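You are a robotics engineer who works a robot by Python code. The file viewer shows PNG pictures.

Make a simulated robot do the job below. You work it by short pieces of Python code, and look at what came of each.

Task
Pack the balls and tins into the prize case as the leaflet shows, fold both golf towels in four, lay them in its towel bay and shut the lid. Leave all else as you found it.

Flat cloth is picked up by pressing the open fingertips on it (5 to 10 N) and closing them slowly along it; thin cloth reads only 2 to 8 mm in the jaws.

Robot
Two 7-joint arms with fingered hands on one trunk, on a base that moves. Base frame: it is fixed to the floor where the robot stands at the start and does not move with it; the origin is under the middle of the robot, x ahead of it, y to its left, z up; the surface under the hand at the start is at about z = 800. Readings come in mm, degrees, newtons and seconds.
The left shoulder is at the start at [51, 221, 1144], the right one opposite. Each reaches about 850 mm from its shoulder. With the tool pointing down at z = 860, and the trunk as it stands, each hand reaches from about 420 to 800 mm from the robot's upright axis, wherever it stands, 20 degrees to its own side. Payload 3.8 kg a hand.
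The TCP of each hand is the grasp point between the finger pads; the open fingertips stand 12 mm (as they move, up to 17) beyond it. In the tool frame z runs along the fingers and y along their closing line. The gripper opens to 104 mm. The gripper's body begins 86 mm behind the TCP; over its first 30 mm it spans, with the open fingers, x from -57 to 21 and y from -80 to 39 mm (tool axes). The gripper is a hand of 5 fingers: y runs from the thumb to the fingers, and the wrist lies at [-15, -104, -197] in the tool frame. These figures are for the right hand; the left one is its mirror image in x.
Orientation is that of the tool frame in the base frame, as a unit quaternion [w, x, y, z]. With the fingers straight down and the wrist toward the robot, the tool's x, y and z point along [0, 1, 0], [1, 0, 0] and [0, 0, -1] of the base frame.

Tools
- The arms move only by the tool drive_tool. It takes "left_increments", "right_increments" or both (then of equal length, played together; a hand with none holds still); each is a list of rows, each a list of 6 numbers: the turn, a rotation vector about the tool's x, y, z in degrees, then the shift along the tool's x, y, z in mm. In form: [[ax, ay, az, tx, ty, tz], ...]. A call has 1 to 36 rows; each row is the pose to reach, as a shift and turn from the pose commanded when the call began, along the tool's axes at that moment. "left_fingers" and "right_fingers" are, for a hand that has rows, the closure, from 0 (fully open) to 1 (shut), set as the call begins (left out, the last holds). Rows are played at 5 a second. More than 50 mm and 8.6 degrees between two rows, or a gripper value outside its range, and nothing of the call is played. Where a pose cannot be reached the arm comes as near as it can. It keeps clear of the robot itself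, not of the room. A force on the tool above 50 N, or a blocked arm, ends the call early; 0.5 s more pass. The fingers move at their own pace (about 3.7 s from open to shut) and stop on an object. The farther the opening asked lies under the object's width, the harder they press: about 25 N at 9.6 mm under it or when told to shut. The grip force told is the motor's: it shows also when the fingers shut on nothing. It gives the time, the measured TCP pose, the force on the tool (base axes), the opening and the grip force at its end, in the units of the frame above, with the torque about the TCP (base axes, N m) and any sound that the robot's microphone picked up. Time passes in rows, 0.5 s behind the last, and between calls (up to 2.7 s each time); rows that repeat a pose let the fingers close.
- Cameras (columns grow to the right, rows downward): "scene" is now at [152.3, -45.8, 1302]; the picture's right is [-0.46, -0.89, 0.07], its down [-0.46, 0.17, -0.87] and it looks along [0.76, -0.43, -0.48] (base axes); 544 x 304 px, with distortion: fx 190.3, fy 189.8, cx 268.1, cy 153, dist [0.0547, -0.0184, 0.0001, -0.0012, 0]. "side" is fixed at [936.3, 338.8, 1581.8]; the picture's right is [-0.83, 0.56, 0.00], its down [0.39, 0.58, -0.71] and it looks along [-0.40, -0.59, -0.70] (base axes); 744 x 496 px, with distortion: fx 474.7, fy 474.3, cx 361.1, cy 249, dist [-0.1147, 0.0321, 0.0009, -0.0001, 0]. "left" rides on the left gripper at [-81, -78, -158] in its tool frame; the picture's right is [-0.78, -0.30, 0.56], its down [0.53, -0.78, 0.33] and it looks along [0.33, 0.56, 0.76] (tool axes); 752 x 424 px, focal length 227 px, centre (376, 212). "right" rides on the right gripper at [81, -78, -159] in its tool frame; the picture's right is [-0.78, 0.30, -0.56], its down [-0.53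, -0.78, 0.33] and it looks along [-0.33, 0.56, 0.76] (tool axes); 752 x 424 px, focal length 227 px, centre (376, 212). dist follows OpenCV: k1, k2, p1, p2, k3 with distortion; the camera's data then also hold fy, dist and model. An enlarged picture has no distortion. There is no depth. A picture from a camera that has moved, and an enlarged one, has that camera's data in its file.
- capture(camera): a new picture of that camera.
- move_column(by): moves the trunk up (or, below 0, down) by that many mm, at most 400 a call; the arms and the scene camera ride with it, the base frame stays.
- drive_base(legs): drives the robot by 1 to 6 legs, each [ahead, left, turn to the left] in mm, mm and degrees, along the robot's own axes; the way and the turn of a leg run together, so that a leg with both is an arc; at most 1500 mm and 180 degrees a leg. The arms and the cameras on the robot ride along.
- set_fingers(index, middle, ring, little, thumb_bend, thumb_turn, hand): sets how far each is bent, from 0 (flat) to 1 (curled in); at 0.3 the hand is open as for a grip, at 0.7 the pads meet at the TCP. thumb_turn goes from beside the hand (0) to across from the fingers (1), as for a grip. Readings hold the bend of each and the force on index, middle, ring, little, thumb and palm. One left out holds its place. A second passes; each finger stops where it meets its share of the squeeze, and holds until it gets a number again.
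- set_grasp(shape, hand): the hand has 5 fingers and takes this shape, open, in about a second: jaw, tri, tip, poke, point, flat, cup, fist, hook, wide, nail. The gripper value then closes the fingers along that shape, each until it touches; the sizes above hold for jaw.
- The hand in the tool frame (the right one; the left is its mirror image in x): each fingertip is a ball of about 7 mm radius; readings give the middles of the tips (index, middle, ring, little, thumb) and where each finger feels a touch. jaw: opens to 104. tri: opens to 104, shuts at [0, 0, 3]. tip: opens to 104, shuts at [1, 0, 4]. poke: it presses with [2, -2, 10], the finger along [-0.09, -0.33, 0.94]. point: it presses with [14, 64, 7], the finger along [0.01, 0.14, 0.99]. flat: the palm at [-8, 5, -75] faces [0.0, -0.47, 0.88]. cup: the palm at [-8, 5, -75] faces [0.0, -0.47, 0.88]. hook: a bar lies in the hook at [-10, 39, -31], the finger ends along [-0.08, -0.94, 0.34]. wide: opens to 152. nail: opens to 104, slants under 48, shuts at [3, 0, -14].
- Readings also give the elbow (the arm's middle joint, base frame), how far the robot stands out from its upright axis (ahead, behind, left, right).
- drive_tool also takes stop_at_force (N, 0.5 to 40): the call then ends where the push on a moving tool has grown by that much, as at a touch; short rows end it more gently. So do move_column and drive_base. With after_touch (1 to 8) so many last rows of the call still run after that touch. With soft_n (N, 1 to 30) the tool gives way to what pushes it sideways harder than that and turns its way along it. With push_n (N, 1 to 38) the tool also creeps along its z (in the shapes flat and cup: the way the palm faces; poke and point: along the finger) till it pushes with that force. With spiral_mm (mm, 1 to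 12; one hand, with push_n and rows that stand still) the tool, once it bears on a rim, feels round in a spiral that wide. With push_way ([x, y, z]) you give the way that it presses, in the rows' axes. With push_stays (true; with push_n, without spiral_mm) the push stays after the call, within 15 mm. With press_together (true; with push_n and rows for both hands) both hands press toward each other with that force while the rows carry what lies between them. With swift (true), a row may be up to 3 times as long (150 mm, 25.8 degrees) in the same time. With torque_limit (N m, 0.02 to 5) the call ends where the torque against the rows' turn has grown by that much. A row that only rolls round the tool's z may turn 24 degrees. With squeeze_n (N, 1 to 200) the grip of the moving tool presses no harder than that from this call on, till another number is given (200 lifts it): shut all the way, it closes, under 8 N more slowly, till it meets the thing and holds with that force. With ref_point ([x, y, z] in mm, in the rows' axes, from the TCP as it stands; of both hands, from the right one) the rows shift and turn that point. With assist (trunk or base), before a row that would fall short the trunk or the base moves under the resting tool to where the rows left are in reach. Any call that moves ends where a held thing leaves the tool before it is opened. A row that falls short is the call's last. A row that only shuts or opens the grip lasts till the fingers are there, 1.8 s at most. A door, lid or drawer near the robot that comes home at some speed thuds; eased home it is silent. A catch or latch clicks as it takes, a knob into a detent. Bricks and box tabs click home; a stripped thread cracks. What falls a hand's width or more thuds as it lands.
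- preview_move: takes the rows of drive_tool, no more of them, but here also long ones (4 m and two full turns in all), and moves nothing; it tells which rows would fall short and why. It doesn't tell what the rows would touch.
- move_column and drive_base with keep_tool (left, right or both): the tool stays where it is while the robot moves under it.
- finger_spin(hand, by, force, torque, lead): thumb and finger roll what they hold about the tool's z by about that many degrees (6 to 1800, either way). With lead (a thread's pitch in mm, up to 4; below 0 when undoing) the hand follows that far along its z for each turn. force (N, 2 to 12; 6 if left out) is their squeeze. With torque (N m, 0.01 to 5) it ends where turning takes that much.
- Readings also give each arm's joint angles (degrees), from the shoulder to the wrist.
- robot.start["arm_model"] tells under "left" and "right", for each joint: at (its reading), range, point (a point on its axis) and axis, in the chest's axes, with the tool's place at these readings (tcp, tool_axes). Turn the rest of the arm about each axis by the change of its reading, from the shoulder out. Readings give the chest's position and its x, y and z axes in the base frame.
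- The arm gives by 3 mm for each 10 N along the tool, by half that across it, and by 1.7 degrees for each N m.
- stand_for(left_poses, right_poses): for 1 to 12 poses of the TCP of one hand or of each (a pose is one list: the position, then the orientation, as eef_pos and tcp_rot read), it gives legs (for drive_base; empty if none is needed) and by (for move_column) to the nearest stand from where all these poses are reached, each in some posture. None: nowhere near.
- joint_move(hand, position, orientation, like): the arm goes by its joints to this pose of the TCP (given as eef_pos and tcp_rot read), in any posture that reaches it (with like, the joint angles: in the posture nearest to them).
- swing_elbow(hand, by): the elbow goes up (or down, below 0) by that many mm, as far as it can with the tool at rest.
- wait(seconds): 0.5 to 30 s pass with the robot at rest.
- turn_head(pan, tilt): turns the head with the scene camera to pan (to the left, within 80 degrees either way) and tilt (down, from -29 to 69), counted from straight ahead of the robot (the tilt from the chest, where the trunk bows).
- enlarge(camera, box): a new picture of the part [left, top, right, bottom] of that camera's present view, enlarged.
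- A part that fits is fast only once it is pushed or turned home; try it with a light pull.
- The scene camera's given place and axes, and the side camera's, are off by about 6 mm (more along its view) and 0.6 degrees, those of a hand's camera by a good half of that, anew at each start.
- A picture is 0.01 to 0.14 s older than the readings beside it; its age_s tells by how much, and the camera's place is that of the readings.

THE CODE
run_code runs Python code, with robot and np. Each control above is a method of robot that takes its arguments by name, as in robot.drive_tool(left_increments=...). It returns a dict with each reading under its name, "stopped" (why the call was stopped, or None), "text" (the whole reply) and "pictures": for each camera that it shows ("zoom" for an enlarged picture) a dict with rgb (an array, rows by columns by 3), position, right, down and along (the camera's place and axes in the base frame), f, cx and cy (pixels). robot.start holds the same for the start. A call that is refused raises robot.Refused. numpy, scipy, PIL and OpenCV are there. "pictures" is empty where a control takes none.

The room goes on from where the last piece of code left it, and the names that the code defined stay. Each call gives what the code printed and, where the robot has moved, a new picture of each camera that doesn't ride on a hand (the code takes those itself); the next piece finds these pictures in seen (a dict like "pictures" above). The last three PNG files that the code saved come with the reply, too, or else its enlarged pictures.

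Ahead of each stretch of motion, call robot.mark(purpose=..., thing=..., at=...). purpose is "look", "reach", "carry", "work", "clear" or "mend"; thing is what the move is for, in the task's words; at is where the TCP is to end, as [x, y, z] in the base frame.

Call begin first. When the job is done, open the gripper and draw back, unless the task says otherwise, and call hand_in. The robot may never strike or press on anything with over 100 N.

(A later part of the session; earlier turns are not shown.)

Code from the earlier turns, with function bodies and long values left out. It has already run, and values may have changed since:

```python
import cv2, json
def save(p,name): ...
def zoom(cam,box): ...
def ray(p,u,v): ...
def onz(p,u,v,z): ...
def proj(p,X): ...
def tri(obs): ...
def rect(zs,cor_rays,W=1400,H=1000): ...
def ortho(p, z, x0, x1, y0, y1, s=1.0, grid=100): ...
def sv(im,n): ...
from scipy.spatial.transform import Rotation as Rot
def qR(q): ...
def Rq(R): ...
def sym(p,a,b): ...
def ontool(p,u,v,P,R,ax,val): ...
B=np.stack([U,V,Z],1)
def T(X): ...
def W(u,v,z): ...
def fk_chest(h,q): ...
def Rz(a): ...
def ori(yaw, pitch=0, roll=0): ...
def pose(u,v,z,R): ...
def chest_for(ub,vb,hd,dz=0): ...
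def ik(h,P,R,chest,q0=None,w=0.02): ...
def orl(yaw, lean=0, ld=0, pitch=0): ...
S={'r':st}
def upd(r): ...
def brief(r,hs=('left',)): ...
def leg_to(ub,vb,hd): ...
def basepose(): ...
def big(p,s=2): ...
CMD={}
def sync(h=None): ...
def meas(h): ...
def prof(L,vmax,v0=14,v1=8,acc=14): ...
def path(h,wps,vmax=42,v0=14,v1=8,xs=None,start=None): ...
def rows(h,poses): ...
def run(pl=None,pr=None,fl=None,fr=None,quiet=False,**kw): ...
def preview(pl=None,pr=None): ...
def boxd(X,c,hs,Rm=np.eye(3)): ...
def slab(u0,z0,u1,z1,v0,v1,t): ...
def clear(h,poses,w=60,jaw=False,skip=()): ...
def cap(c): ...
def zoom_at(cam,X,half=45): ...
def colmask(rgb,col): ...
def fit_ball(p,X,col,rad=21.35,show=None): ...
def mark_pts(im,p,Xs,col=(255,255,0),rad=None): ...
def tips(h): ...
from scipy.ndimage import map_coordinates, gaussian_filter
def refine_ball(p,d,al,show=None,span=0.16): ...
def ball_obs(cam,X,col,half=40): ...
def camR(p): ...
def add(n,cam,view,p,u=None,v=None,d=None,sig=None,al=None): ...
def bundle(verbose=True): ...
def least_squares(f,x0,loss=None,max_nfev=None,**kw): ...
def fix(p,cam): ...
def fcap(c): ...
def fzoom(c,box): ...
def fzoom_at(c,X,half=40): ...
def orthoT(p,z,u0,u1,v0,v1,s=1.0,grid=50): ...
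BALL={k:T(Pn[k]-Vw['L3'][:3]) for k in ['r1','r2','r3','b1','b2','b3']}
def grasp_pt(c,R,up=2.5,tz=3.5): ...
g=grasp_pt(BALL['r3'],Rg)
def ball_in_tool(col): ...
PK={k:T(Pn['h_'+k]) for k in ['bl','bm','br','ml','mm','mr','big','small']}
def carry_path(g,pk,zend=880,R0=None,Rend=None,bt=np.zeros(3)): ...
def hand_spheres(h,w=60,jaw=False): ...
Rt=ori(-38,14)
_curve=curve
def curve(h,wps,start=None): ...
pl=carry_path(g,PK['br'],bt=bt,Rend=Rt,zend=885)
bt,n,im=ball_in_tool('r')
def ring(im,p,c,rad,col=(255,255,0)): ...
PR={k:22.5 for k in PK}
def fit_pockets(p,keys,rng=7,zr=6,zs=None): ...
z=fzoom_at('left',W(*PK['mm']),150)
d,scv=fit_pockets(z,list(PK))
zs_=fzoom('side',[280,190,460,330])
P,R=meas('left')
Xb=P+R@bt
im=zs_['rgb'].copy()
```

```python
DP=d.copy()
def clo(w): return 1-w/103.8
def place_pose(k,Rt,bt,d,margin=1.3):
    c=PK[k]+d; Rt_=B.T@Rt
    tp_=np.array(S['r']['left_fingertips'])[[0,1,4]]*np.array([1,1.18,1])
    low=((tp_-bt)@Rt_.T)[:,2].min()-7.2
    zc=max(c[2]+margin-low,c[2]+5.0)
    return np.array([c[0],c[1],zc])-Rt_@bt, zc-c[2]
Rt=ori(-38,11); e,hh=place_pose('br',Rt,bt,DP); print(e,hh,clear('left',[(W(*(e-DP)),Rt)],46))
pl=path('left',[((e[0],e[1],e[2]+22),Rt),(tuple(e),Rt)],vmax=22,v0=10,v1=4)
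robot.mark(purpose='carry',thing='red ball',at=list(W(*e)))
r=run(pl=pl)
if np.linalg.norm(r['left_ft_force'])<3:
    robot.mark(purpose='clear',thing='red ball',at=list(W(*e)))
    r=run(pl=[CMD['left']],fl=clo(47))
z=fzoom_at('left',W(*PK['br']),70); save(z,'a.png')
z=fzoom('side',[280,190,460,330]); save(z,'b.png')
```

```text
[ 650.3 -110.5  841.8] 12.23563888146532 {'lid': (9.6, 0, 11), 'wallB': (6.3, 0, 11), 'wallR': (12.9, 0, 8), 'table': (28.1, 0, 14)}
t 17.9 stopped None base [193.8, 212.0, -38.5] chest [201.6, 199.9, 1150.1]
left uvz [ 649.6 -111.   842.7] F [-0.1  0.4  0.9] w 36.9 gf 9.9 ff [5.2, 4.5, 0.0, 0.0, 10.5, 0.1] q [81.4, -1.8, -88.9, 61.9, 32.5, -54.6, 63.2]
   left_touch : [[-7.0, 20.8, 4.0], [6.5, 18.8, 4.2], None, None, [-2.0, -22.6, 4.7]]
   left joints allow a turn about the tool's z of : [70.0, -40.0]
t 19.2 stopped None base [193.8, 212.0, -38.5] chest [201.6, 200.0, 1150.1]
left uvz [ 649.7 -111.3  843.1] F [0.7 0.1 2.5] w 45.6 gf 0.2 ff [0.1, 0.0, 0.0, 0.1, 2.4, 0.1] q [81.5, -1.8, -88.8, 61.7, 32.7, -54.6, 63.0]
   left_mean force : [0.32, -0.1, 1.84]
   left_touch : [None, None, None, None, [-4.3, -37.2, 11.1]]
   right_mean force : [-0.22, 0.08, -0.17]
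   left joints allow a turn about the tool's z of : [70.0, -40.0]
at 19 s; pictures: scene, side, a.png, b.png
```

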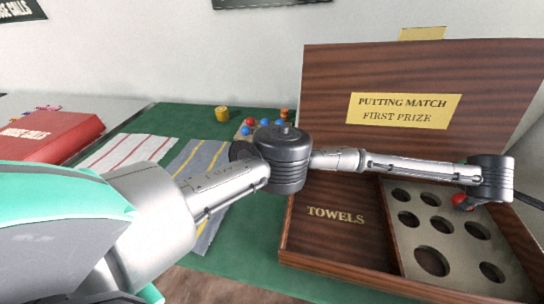

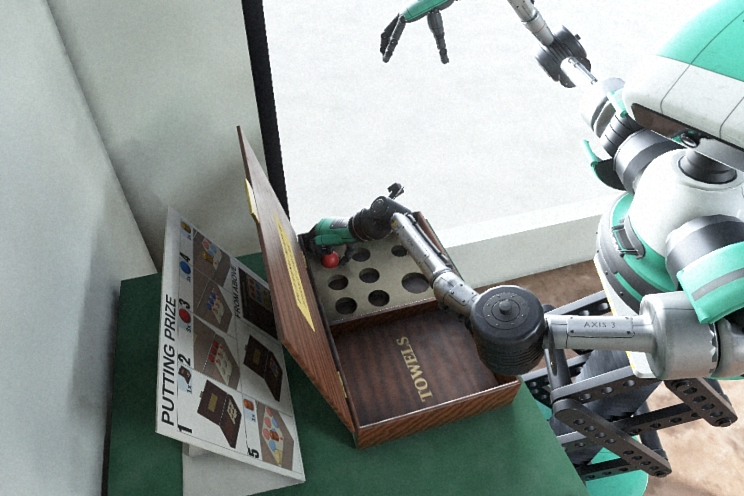

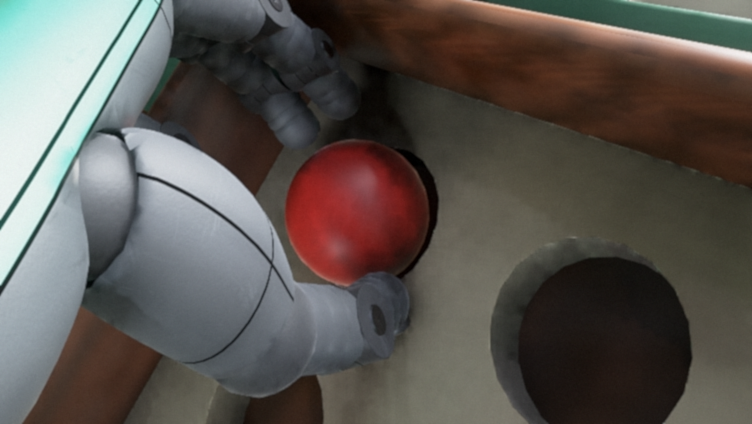

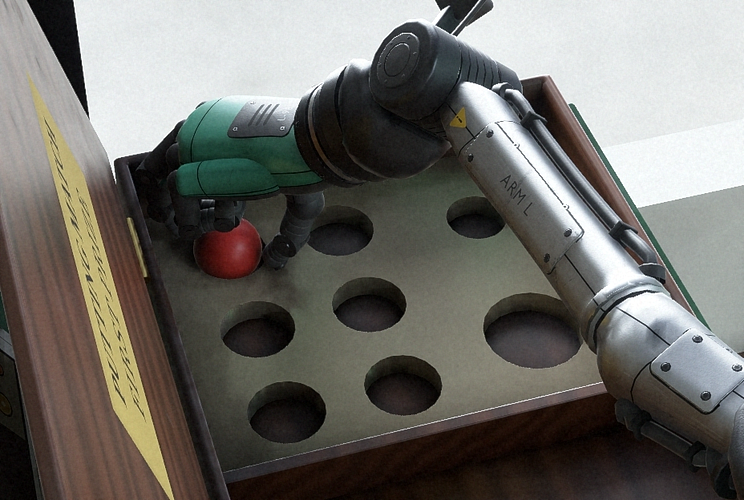

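```python
brief(S['r'])
zs_=fzoom('side',[280,190,460,330]); print('side',fit_pockets(zs_,['bl','bm','ml','mm','big'],zs=[0]))
z=fzoom_at('left',W(*PK['mm']),150); print('hand',fit_pockets(z,['bl','bm','ml','mm','mr','big','small']))
def back_path(ball,Rg,up=2.5,zpre=42):
    g=grasp_pt(ball,Rg,up); c=T(CMD['left'][0])
    wps=[((c[0]-3,c[1]+3,c[2]+50),None),((c[0]-25,c[1]+70,935),None),((610,270,945),orl(-45,8)),((705,max(435,g[1]-30),930),Rg),((g[0]-8,g[1],g[2]+zpre),Rg),(g,Rg)]
    return path('left',wps,vmax=46,v0=12,v1=5),g
Rg=orl(-48,10); pl,g=back_path(BALL['r2'],Rg); print(len(pl),g,clear('left',pl,47))
def ball_clear(poses,keys,w):
    s=hand_spheres('left',w); out={}
    for i,(P,R) in enumerate(poses):
        X=(P+s[:,:3]@R.T)@B
        for k in keys:
            dd=np.linalg.norm(X-BALL[k],axis=1)-s[:,3]-21.4; j=dd.argmin()
            if k not in out or dd[j]<out[k][0]: out[k]=(round(float(dd[j]),1),i,int(j))
    return out
print(ball_clear(pl,['r1','r2','b1','b2','b3'],60)); preview(pl)
```

```text
t 19.2 stopped None base [193.8, 212.0, -38.5] chest [201.6, 200.0, 1150.1]
left uvz [ 649.7 -111.3  843.1] F [0.7 0.1 2.5] w 45.6 gf 0.2 ff [0.1, 0.0, 0.0, 0.1, 2.4, 0.1] q [81.5, -1.8, -88.8, 61.7, 32.7, -54.6, 63.0]
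   left_mean force : [0.32, -0.1, 1.84]
   left_touch : [None, None, None, None, [-4.3, -37.2, 11.1]]
   right_mean force : [-0.22, 0.08, -0.17]
   left joints allow a turn about the tool's z of : [70.0, -40.0]
side (array([-1.7,  0.7,  0. ]), np.float64(347.851335124535))
hand (array([ 3.1,  0.4, -2.7]), np.float64(225.72063781195715))
22 (np.float64(869.6010899959115), np.float64(473.3329102858725), np.float64(832.8483212397879)) {'lid': (9.6, 0, 12), 'wallB': (3.8, 0, 12), 'wallR': (12.3, 0, 9), 'table': (18.7, 21, 14)}
{'r1': (48.2, 21, 20), 'r2': (8.7, 21, 14), 'b1': (17.7, 21, 14), 'b2': (13.6, 21, 13), 'b3': (19.9, 21, 12)}
every row is in reach
left fingertips at the last pose, as now bent (base frame): [[976.0, 154.0, 831.0], [992.0, 161.0, 834.0], [982.0, 202.0, 900.0], [991.0, 209.0, 906.0], [959.0, 214.0, 826.0]]
at 19 s; pictures: scene, side, 102_zoom.png, 104_zoom.png
```

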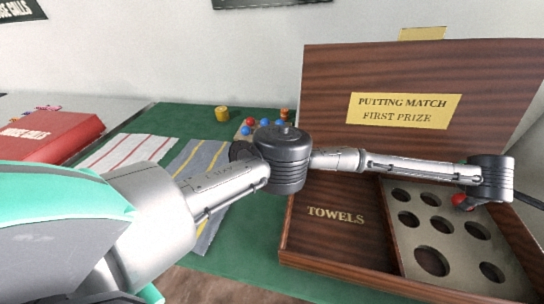

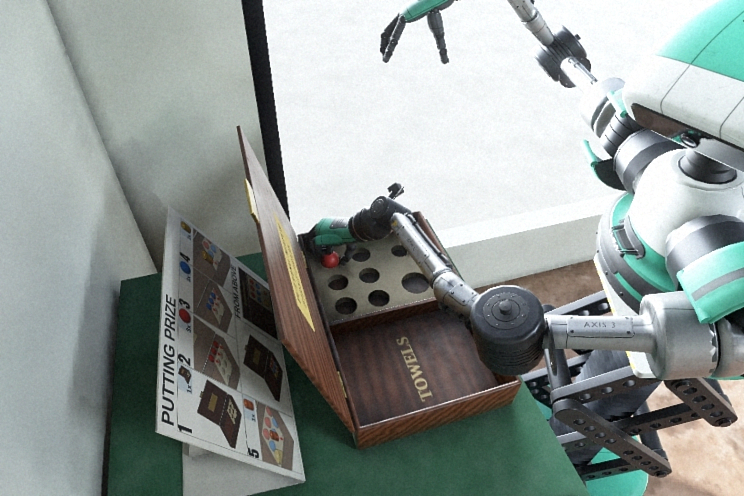

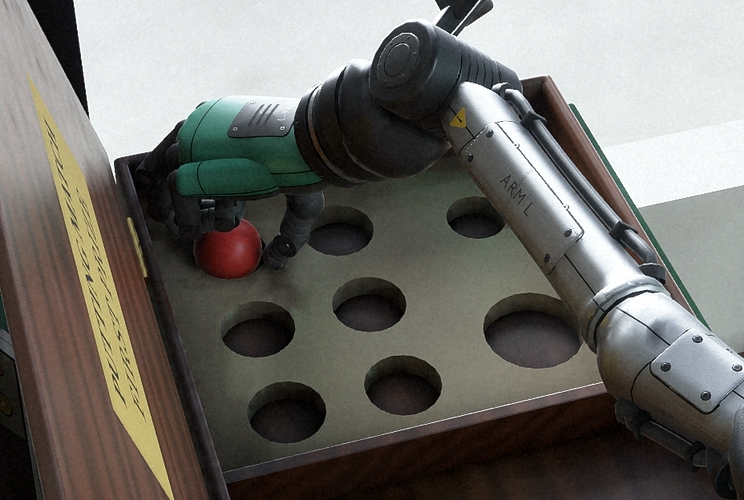

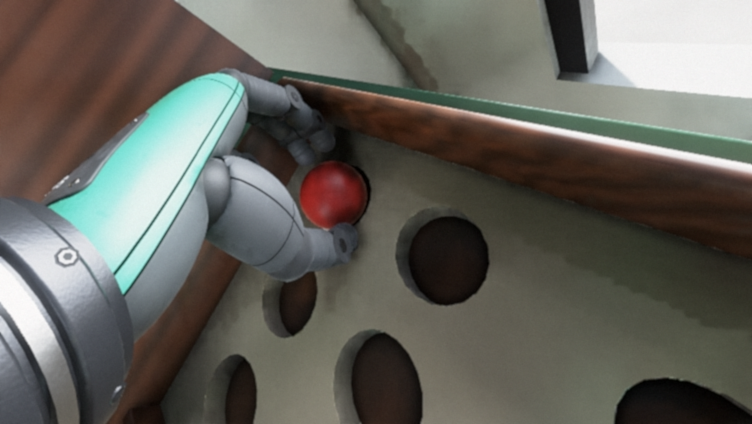

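```python
for k in PK: PK[k]=PK[k]+np.array([-1.2,1.1,0])
def to_pre(ball,Rg,up=2.5,zpre=58):
    g=grasp_pt(ball,Rg,up); c=T(CMD['left'][0])
    wps=[((c[0]-3,c[1]+3,c[2]+50),None),((min(c[0]-15,630),c[1]+70,935),None),((610,270,945),orl(-45,8)),((705,max(435,g[1]-30),930),Rg),((g[0]-12,g[1],g[2]+zpre),Rg)]
    return path('left',wps,vmax=46,v0=12,v1=10),g
def see_ball(k):
    z=fzoom_at('left',W(*BALL[k]),40); X=W(*BALL[k]); im=z['rgb'].copy()
    _,d,n=fit_ball(z,X,k[0]); d,al,n=refine_ball(z,d,np.arcsin(21.4/np.linalg.norm(X-z['position'])),im)
    Xb=T(z['position']+d*21.45/np.sin(al)); print(k,'seen',Xb,'expected',BALL[k],n); return Xb,n,im
pl,g=to_pre(BALL['r2'],Rg); print(clear('left',pl,47))
robot.mark(purpose='reach',thing='red ball',at=list(W(*g)))
r=run(pl=pl)
Xb,n,im=see_ball('r2'); sv(im,'a.png')
z=fzoom('side',[280,190,460,330]); save(z,'b.png')
```

```text
{'lid': (9.8, 0, 12), 'wallB': (3.8, 0, 12), 'wallR': (12.3, 0, 9)}
t 23.9 stopped None base [193.8, 212.0, -38.5] chest [201.8, 200.0, 1150.0]
left uvz [857.2 471.7 891.1] F [-0.3  0.1  0.6] w 46.5 gf 0.0 ff [0.0, 0.0, 0.0, 0.0, 0.0, 0.0] q [84.1, 71.3, -82.7, 72.4, 106.5, -41.8, -38.3]
   left joints allow a turn about the tool's z of : [50.0, -160.0]
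r2 seen [870.3 472.8 826.7] expected [870.2 473.3 826.9] 114
at 24 s; pictures: scene, side, a.png, b.png
```

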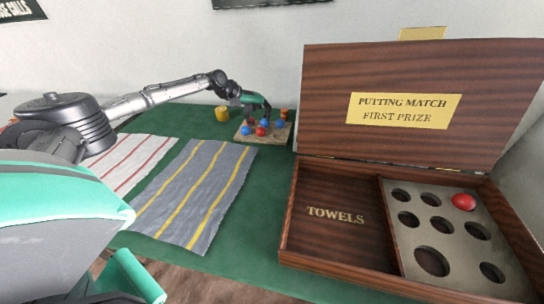

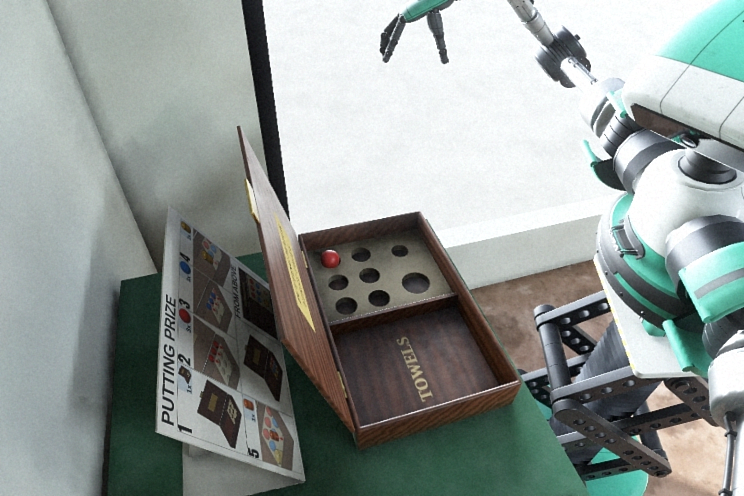

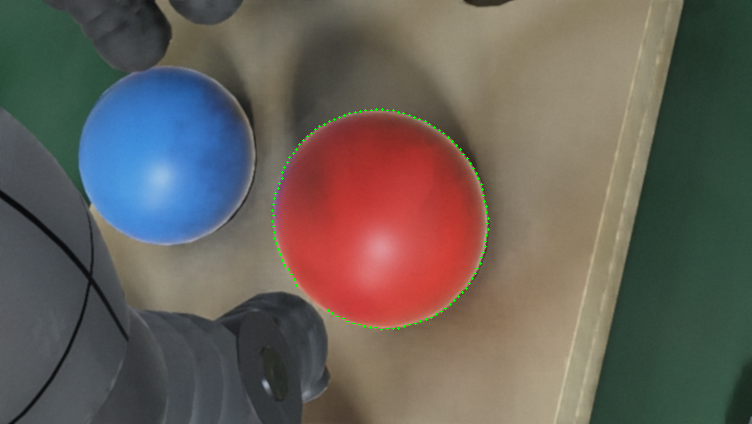

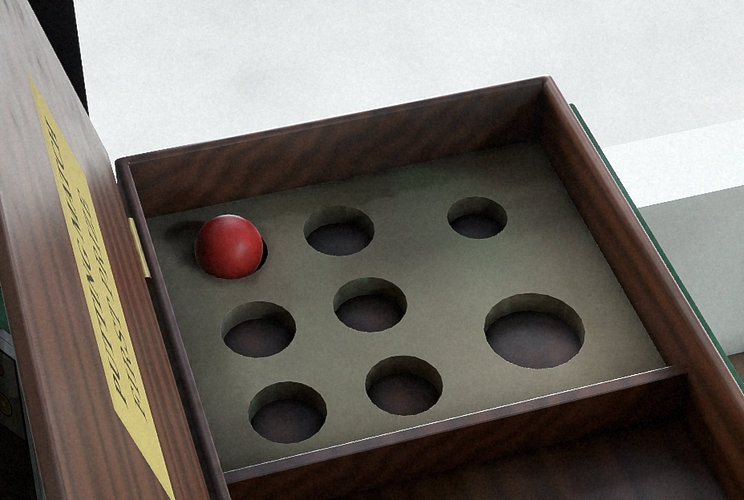

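```python
def pick(k,Rg,Xb=None,up=2.5,w=60):
    if Xb is not None and np.linalg.norm(Xb-BALL[k])<6: BALL[k]=Xb
    g=grasp_pt(BALL[k],Rg,up)
    pl=path('left',[((g[0]-2,g[1],g[2]+30),Rg),(g,Rg)],vmax=24,v0=8,v1=5)
    robot.mark(purpose='reach',thing={'r':'red ball','b':'blue ball'}[k[0]],at=list(W(*g)))
    r=run(pl=pl,fl=clo(w))
    assert np.linalg.norm(r['left_ft_force'])<3 and max(r['left_finger forces'])<1
    r=run(pl=[CMD['left']],fl=0.75,squeeze_n=10)
    assert 33<r['left_gripper_width']<41
    bt,n,im=ball_in_tool(k[0]); print('in tool',bt,n); return g,bt
def to_pocket(k,name,g,bt,Rt,zend=878,d=None):
    d=DP if d is None else d
    pl=carry_path(g,PK[k]+d,bt=bt,Rend=Rt,zend=zend); print(len(pl),clear('left',pl,38))
    robot.mark(purpose='carry',thing=name,at=list(W(PK[k][0],PK[k][1],842)))
    r=run(pl=pl)
    bt,n,im=ball_in_tool(name[0]); print('in tool',bt,n)
    z=fzoom_at('left',W(*PK[k]),150); d,scv=fit_pockets(z,FREE); print('pocket offset',d,scv)
    im=z['rgb'].copy()
    for kk in FREE: ring(im,z,PK[kk]+d,PR[kk])
    sv(im,'a.png'); return bt,d
FREE=['bl','bm','ml','mm','mr','big','small']
for Rt in [orl(-60,10),orl(-65,10),orl(-55,10),orl(-70,8)]:
    e,hh=place_pose('bm',Rt,bt,np.zeros(3),margin=4); print(hh,clear('left',[(W(*e),Rt)],48),ik('left',W(*e),Rt,chest_for(*basepose()))[1:3])
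g,bt=pick('r2',Rg,Xb)
Rt=orl(-65,10)
bt,d=to_pocket('bm','red ball',g,bt,Rt)
```

```text
11.988903781950967 {'lid': (14.2, 0, 18), 'wallB': (12.0, 0, 18), 'table': (31.0, 0, 14)} (np.float64(0.008771698902005737), np.float64(33.68764937085111))
11.477175067403778 {'lid': (14.1, 0, 18), 'wallB': (11.7, 0, 18), 'table': (30.9, 0, 14)} (np.float64(0.008315057639061072), np.float64(33.98838654501495))
12.474063492576306 {'lid': (14.7, 0, 18), 'wallB': (12.5, 0, 18), 'table': (31.1, 0, 14)} (np.float64(0.009485614657969274), np.float64(33.199949837542604))
10.44239007357453 {'lid': (12.0, 0, 18), 'wallB': (9.0, 0, 18), 'table': (30.8, 0, 14)} (np.float64(0.008348489204524074), np.float64(33.83664972253058))
t 25.0 stopped None base [193.8, 212.0, -38.5] chest [201.8, 200.0, 1150.0]
left uvz [869.7 471.8 832.8] F [0.  0.3 0.3] w 57.7 gf 0.1 ff [0.1, 0.0, 0.0, 0.0, 0.0, 0.1] q [76.8, 65.7, -81.1, 63.8, 111.5, -37.1, -46.4]
   left joints allow a turn about the tool's z of : [30.0, -10.0]
t 26.3 stopped None base [193.8, 212.0, -38.5] chest [201.8, 200.0, 1150.0]
left uvz [869.5 471.8 832.9] F [-0.1  0.5  0. ] w 37.2 gf 10.3 ff [4.3, 4.1, 0.1, 0.1, 8.4, 0.0] q [76.9, 65.8, -81.1, 63.9, 111.4, -37.1, -46.3]
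   left_mean force : [0.02, 0.51, 0.2]
   left_touch : [[-7.2, 21.0, 3.9], [5.5, 19.9, 4.6], None, None, [0.0, -20.9, 3.6]]
   right_mean force : [-0.48, -0.19, -0.13]
   left joints allow a turn about the tool's z of : [30.0, -10.0]
in tool [0.4 2.1 4.6] 94
20 {'lid': (19.4, 19, 18), 'wallB': (22.5, 19, 12), 'table': (38.6, 0, 14)}
left resync, off by [-18.1 377.6  65.7]
t 28.5 stopped stopped in row 9 (left hand): the held thing left the tool; the commanded pose is now the measured one base [193.8, 212.0, -38.5] chest [201.6, 199.5, 1150.3]
left uvz [630.5 335.6 943.7] F [0.1 0.4 0.3] w 26.0 gf 0.1 ff [0.0, 0.0, 0.1, 0.1, 0.1, 0.0] q [84.2, 89.9, -78.2, 131.1, 76.7, -47.9, 7.5]
   left joints allow a turn about the tool's z of : [190.0, -140.0]
   heard : thud
   stopped in row 9 (left hand) : the held thing left the tool; the commanded pose is now the measured one
Traceback (most recent call last):
  File "code31", line 27, in <module>
    bt,d=to_pocket('bm','red ball',g,bt,Rt)
         ~~~~~~~~~^^^^^^^^^^^^^^^^^^^^^^^^^
  File "code31", line 17, in to_pocket
    bt,n,im=ball_in_tool(name[0]); print('in tool',bt,n)
            ~~~~~~~~~~~~^^^^^^^^^
  File "code23", line 8, in ball_in_tool
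    _,d,n=fit_ball(z,X,col); d,al,n=refine_ball(z,d,np.arcsin(21.4/L),im)
          ~~~~~~~~^^^^^^^^^
  File "code17", line 14, in fit_ball
    pts=np.concatenate([c[:,0] for c in cs if len(c)>30]).astype(float)
        ~~~~~~~~~~~~~~^^^^^^^^^^^^^^^^^^^^^^^^^^^^^^^^^^^
ValueError: need at least one array to concatenate
at 29 s; pictures: scene, side, 115_zoom.png, 118_zoom.png
```

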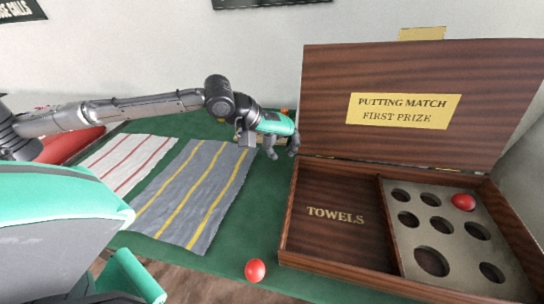

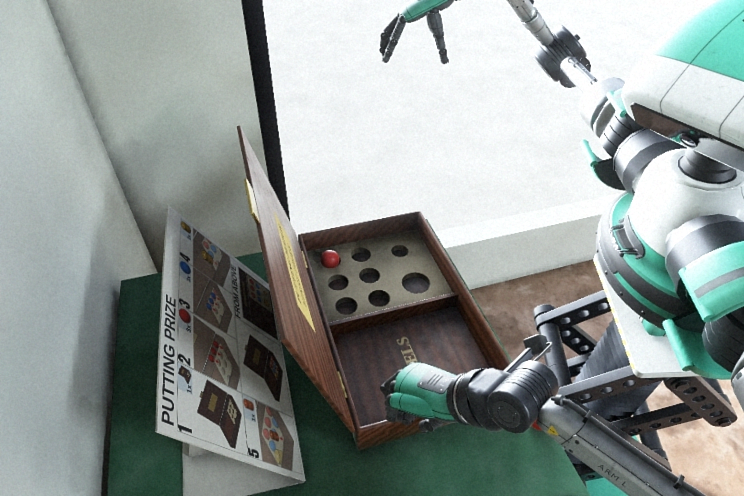

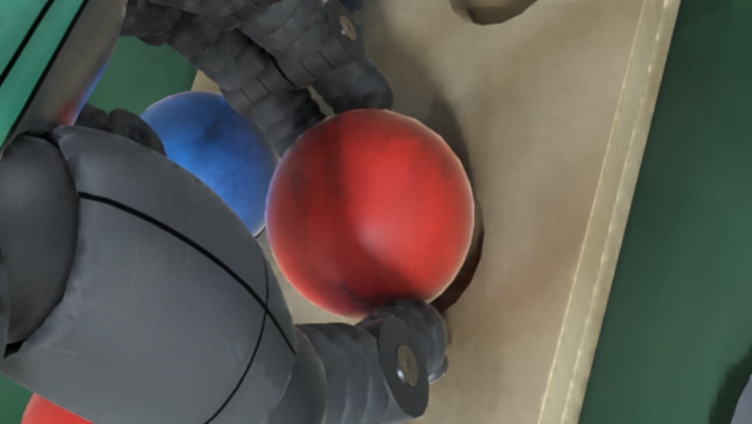

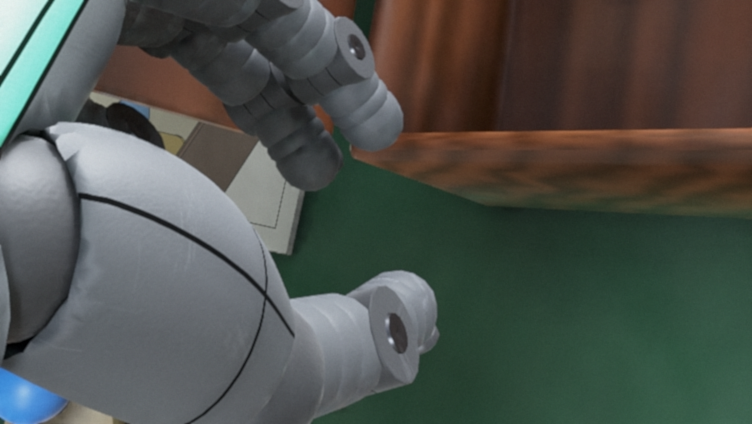

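```python
print(T(onz(fix(seen['scene'],'scene'),255,270,821)))
a=fcap('scene'); b=fcap('side'); c=fcap('left'); d_=fcap('right')
sv(big(a),'a.png'); save(b,'b.png'); sv(np.concatenate([c['rgb'],d_['rgb']],0),'c.png')
```

```text
[389.7 353.7 821. ]
at 31 s; pictures: a.png, b.png, c.png
```

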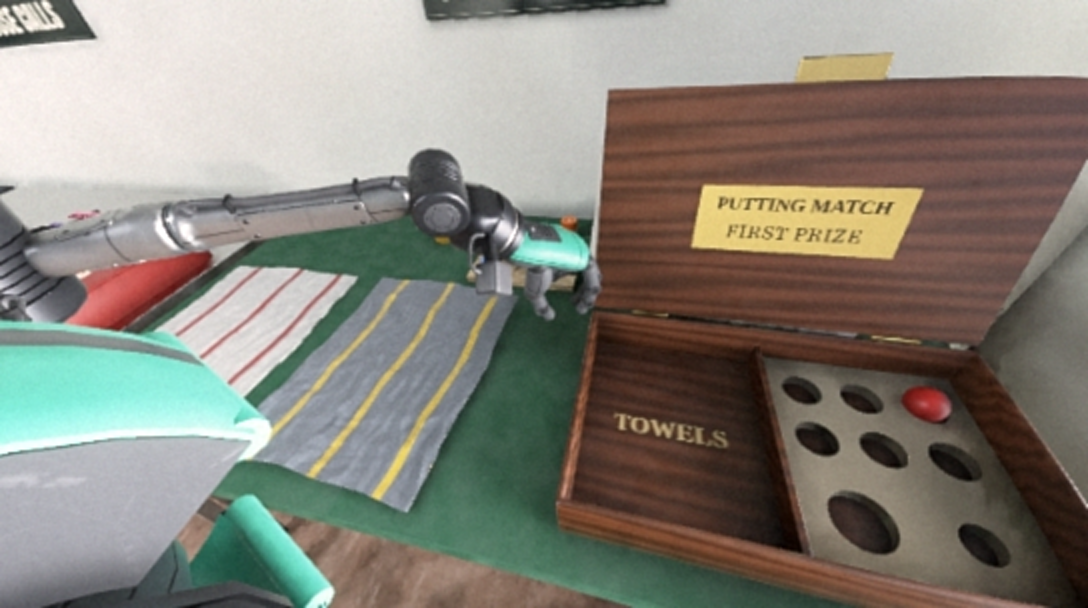

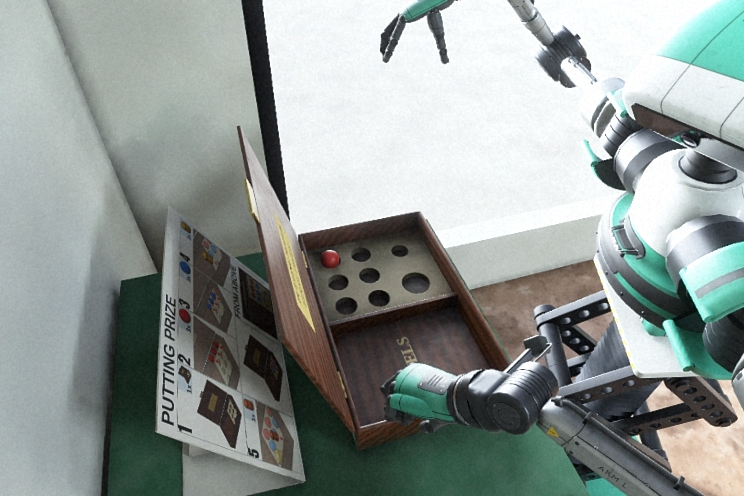

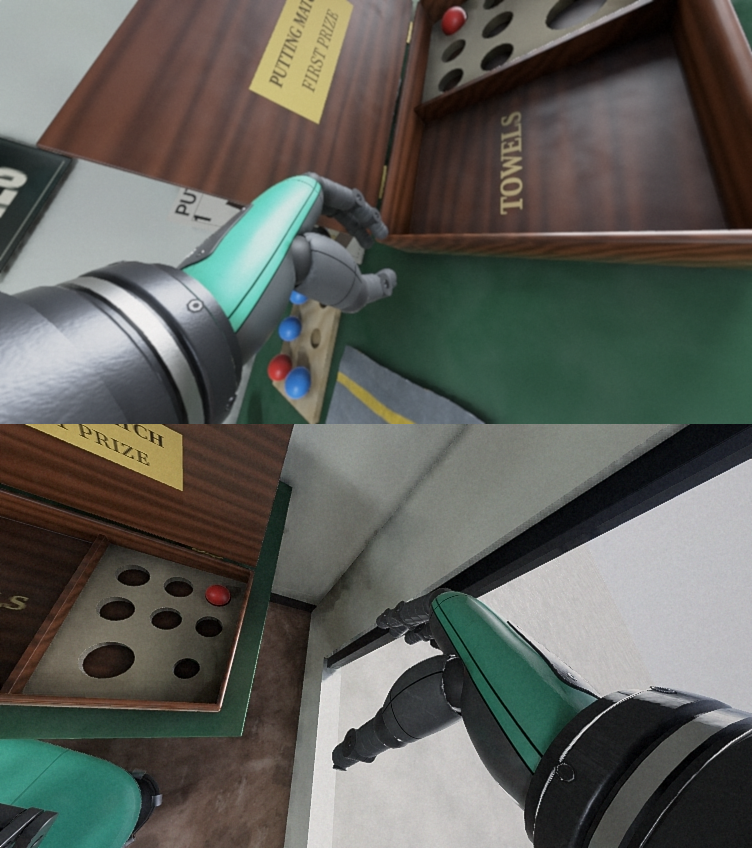

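```python
z=fzoom('side',[460,250,744,496]); save(z,'a.png')
z=fzoom('right',[0,290,330,424]); save(z,'b.png')
for zf in [25,40,100,200,330]:
    for R_,nm in [(ori(0,0),'down'),(ori(0,-28),'wrist over')]:
        r_=robot.stand_for(left_poses=[pose(-300,900,zf,R_)]); print(zf,nm,r_['text'].replace('\n',' '))
```

```text
25 down legs: None by: None
25 wrist over legs: None by: None
40 down legs: None by: None
40 wrist over legs: None by: None
100 down legs: None by: None
100 wrist over legs: [[-750.0, 150.0, 0.0]] by: -200.0
200 down legs: [[-825.0, 150.0, 0.0]] by: -200.0
200 wrist over legs: [[-525.0, 150.0, 0.0], [0.0, 0.0, 30.0]] by: -200.0
330 down legs: [[-600.0, 75.0, 0.0]] by: -200.0
330 wrist over legs: [[-450.0, 75.0, 0.0]] by: -200.0
at 34 s; pictures: scene, side, a.png, b.png
```

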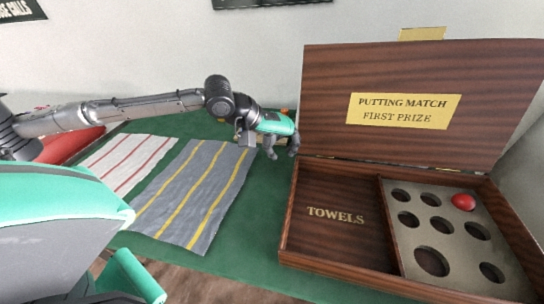

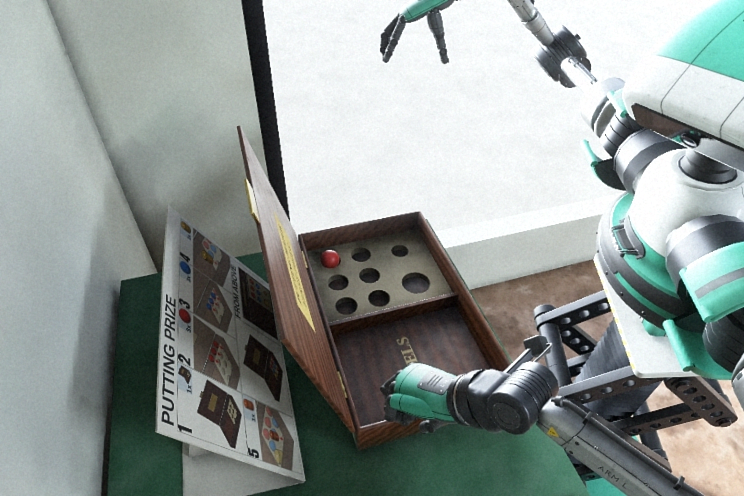

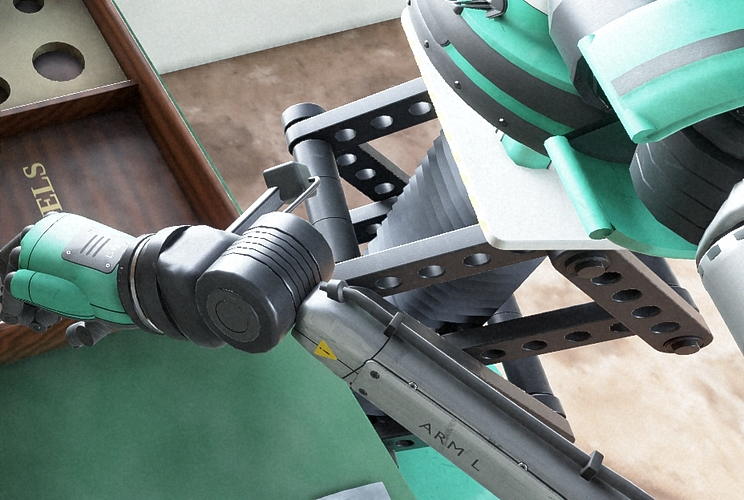

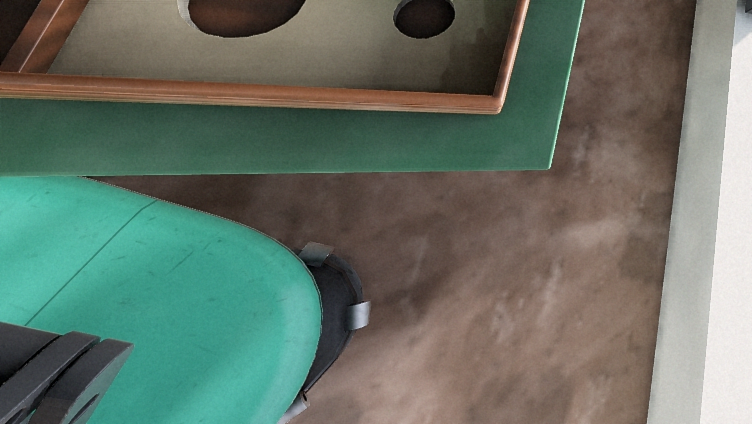

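```python
import time
robot.mark(purpose='mend',thing='red ball',at=list(CMD['left'][0]))
r=upd(robot.turn_head(pan=25,tilt=68)); brief(r)
a=fcap('scene'); sv(big(a),'a.png')
```

```text
t 35.9 stopped None base [193.8, 212.0, -38.5] chest [201.6, 200.1, 1150.3]
left uvz [630.7 336.  943.5] F [-0.2  0.2  0.1] w 26.7 gf 0.2 ff [0.0, 0.1, 0.0, 0.0, 0.0, 0.0] q [84.2, 89.9, -78.3, 130.9, 76.8, -47.8, 7.4]
at 36 s; pictures: scene, side, a.png
```

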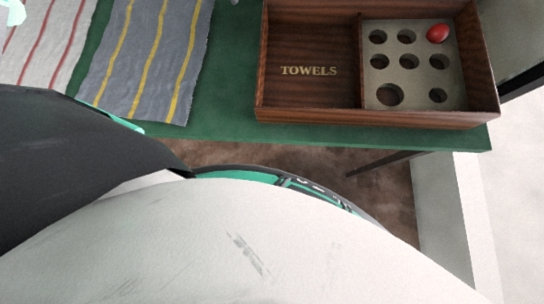

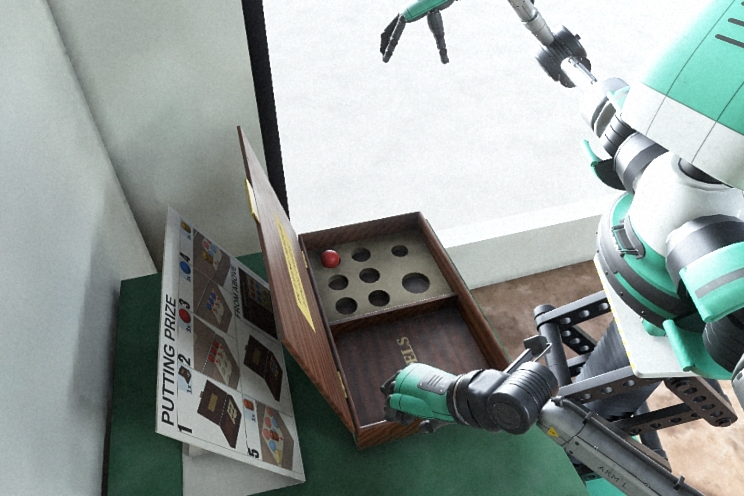

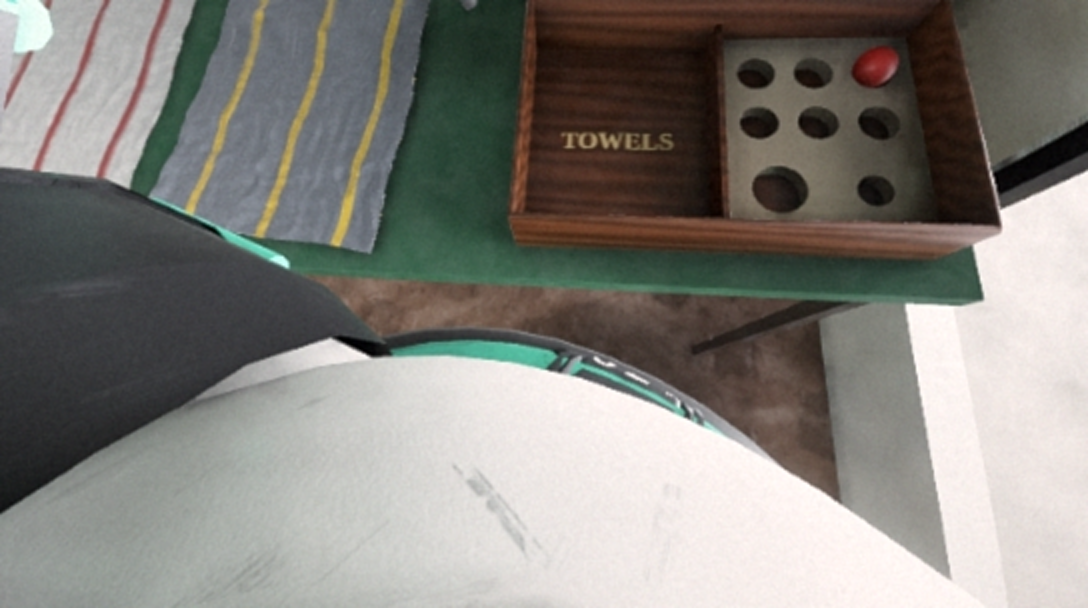

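```python
r=upd(robot.turn_head(pan=80,tilt=25))
a=fcap('scene'); sv(big(a),'a.png'); print(r['t'], r.get('heard'))
```

```text
37.5 None
at 38 s; pictures: scene, side, a.png
```

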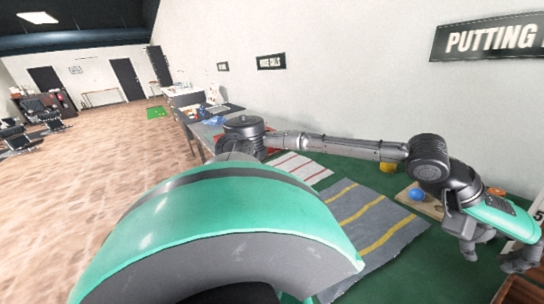

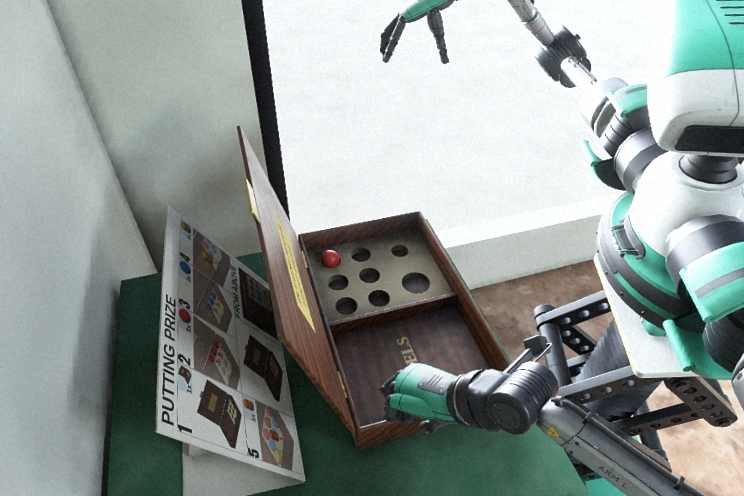

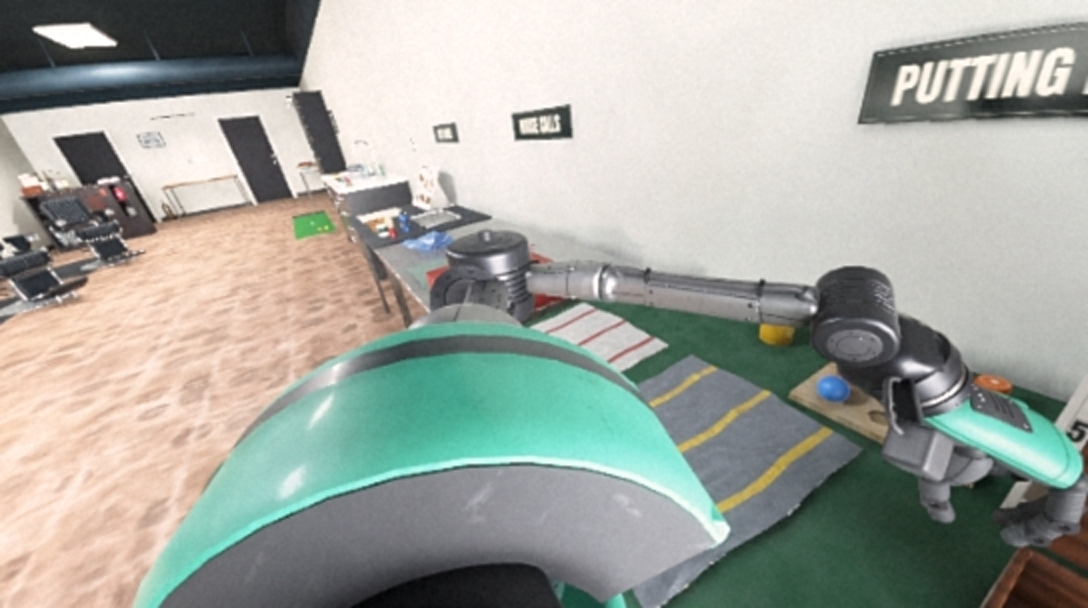

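```python
sync()
Rl=ori(-50,10)
pl=path('left',[((560,560,985),ori(-45,5)),((330,800,940),Rl),((170,830,760),Rl)],vmax=46)
print(len(pl),clear('left',pl,60)); preview(pl)
robot.mark(purpose='mend',thing='red ball',at=list(W(170,830,760)))
r=run(pl=pl,fl=clo(60))
a=fcap('left'); sv(big(a,1.5),'a.png')
```

```text
21 {}
every row is in reach
left fingertips at the last pose, as now bent (base frame): [[416.0, 717.0, 759.0], [432.0, 724.0, 759.0], [433.0, 764.0, 813.0], [444.0, 770.0, 819.0], [409.0, 758.0, 753.0]]
t 44.2 stopped None base [193.8, 212.0, -38.5] chest [201.4, 200.4, 1150.6]
left uvz [170.5 830.7 760.2] F [0.1 0.3 0.3] w 58.9 gf 0.0 ff [0.0, 0.1, 0.0, 0.1, 0.0, 0.1] q [-50.0, 14.4, 88.5, 61.8, 96.5, -111.5, -125.7]
   left joints allow a turn about the tool's z of : [50.0, -90.0]
at 44 s; pictures: scene, side, a.png
```

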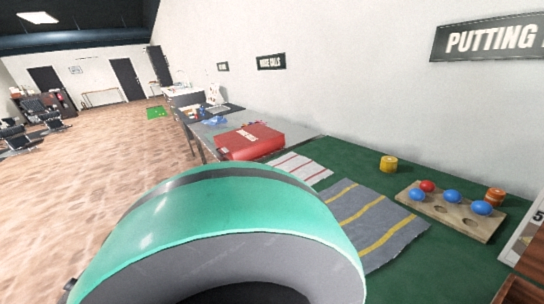

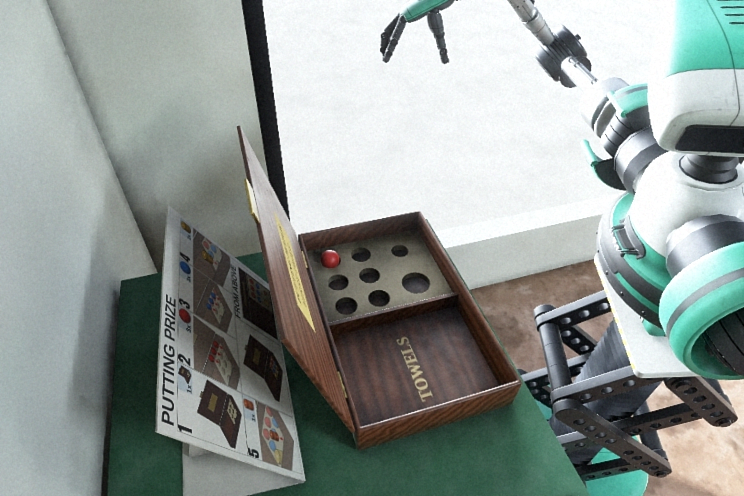

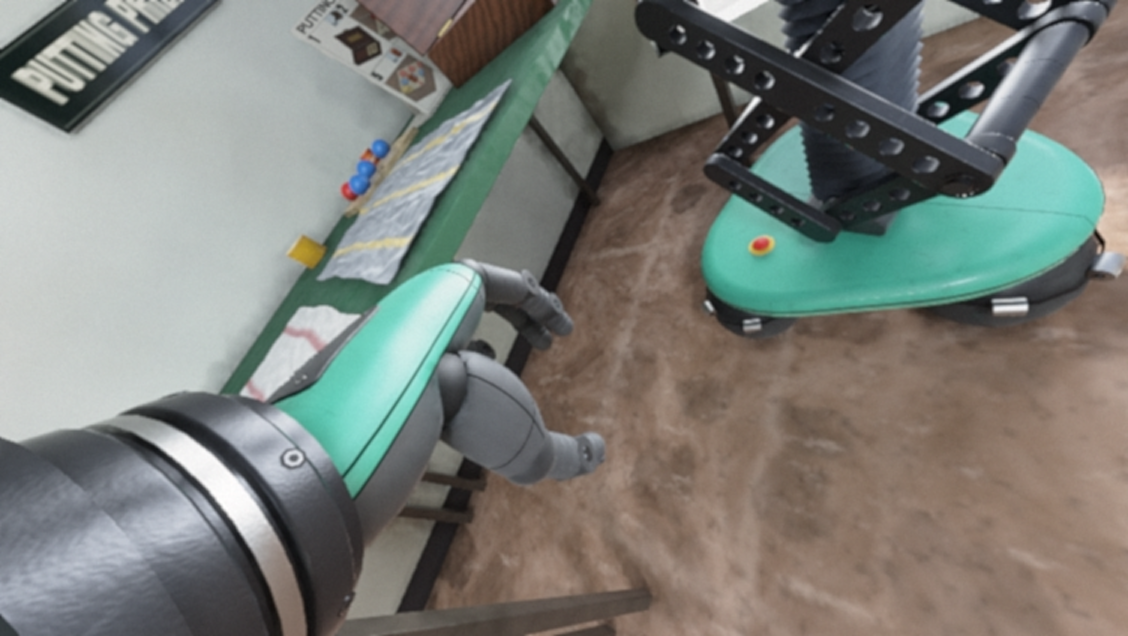

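```python
Rl2=ori(-95,10,0)
pl=path('left',[((120,830,790),orl(-95,25,180))],vmax=40); preview(pl)
r=run(pl=pl)
a=fcap('left'); sv(big(a,1.5),'a.png')
```

```text
left hand would fall short: row 9, 10 (row 9: joint 1, 6 at its end (1 is at the shoulder); short by 5.0 mm and 4.0 degrees; another posture of the arm reaches the last pose; with assist the robot looks for a place from which the rows are in reach)
left fingertips at the last pose, as now bent (base frame): [[346.0, 724.0, 791.0], [361.0, 718.0, 783.0], [414.0, 745.0, 829.0], [427.0, 741.0, 829.0], [382.0, 790.0, 785.0]]
left resync, off by [ 6.1  0.3 -5.1]
t 46.2 stopped None base [193.8, 212.0, -38.5] chest [202.3, 199.3, 1147.5]
left uvz [126.1 830.3 784.9] F [ 0.6 -0.1 -0.1] w 58.9 gf 0.1 ff [0.0, 0.0, 0.1, 0.0, 0.1, 0.0] q [-67.3, 23.6, 68.3, 74.8, 86.9, -114.7, -139.3]
   left hand out of reach, approached as far as the arm can : row 9 (row 9: joint 1, 6 at its end (1 is at the shoulder); short by 5.0 mm and 4.0 degrees)
   left joints allow a turn about the tool's z of : [0.0, -130.0]
at 46 s; pictures: scene, side, a.png
```

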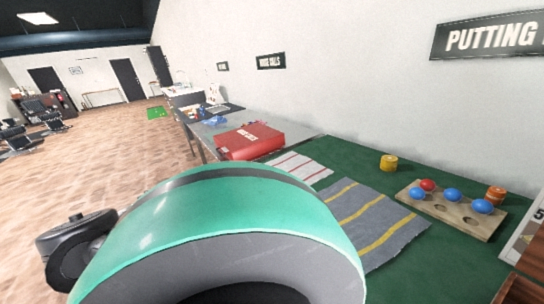

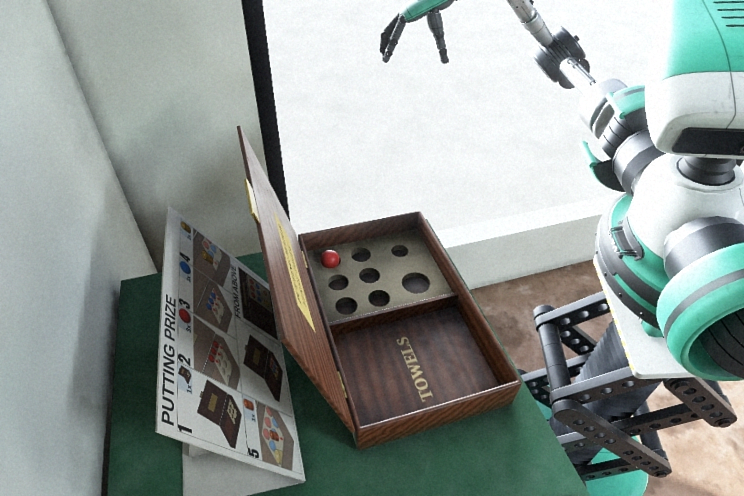

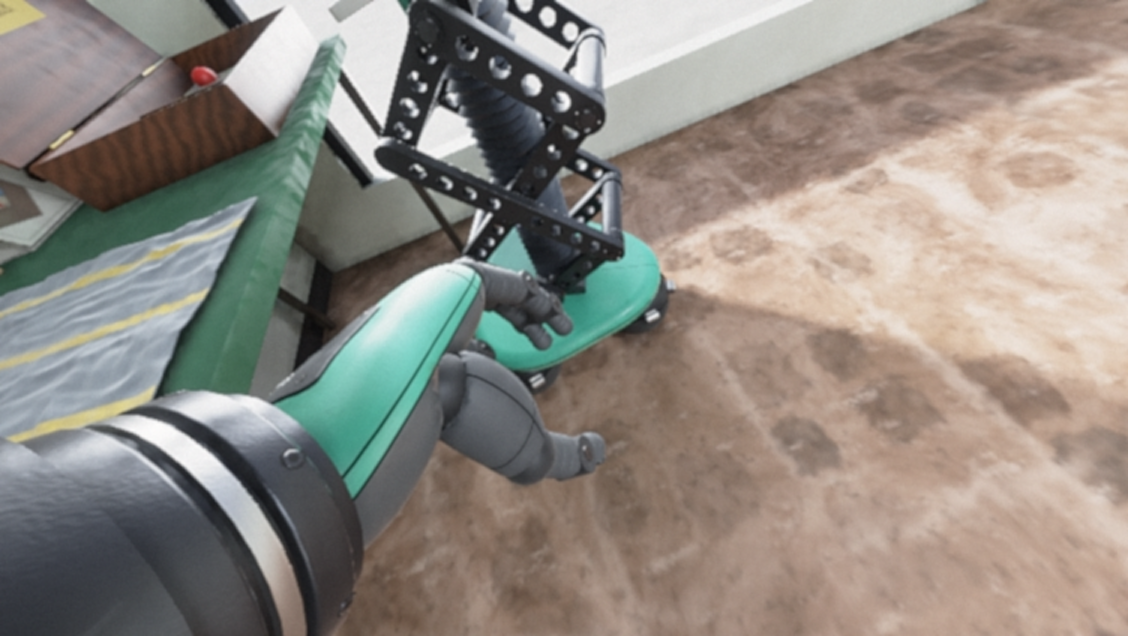

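```python
z1=fzoom('scene',[0,85,230,215]); z2=fzoom('scene',[0,190,200,304]); sv(np.concatenate([big(z1,1.6),big(z2,1.6)],0),'a.png')
z3=fzoom('left',[380,0,752,210]); sv(z3['rgb'],'b.png')
ims=[orthoT(p,21,-2500,1200,-600,3000,0.25,500) for p in (fcap('left'),fcap('scene'))]
sv(np.concatenate(ims,1),'c.png'); print(robot.capture(camera='side').get('t'))
```

```text
None
at 46 s; pictures: a.png, b.png, c.png
```

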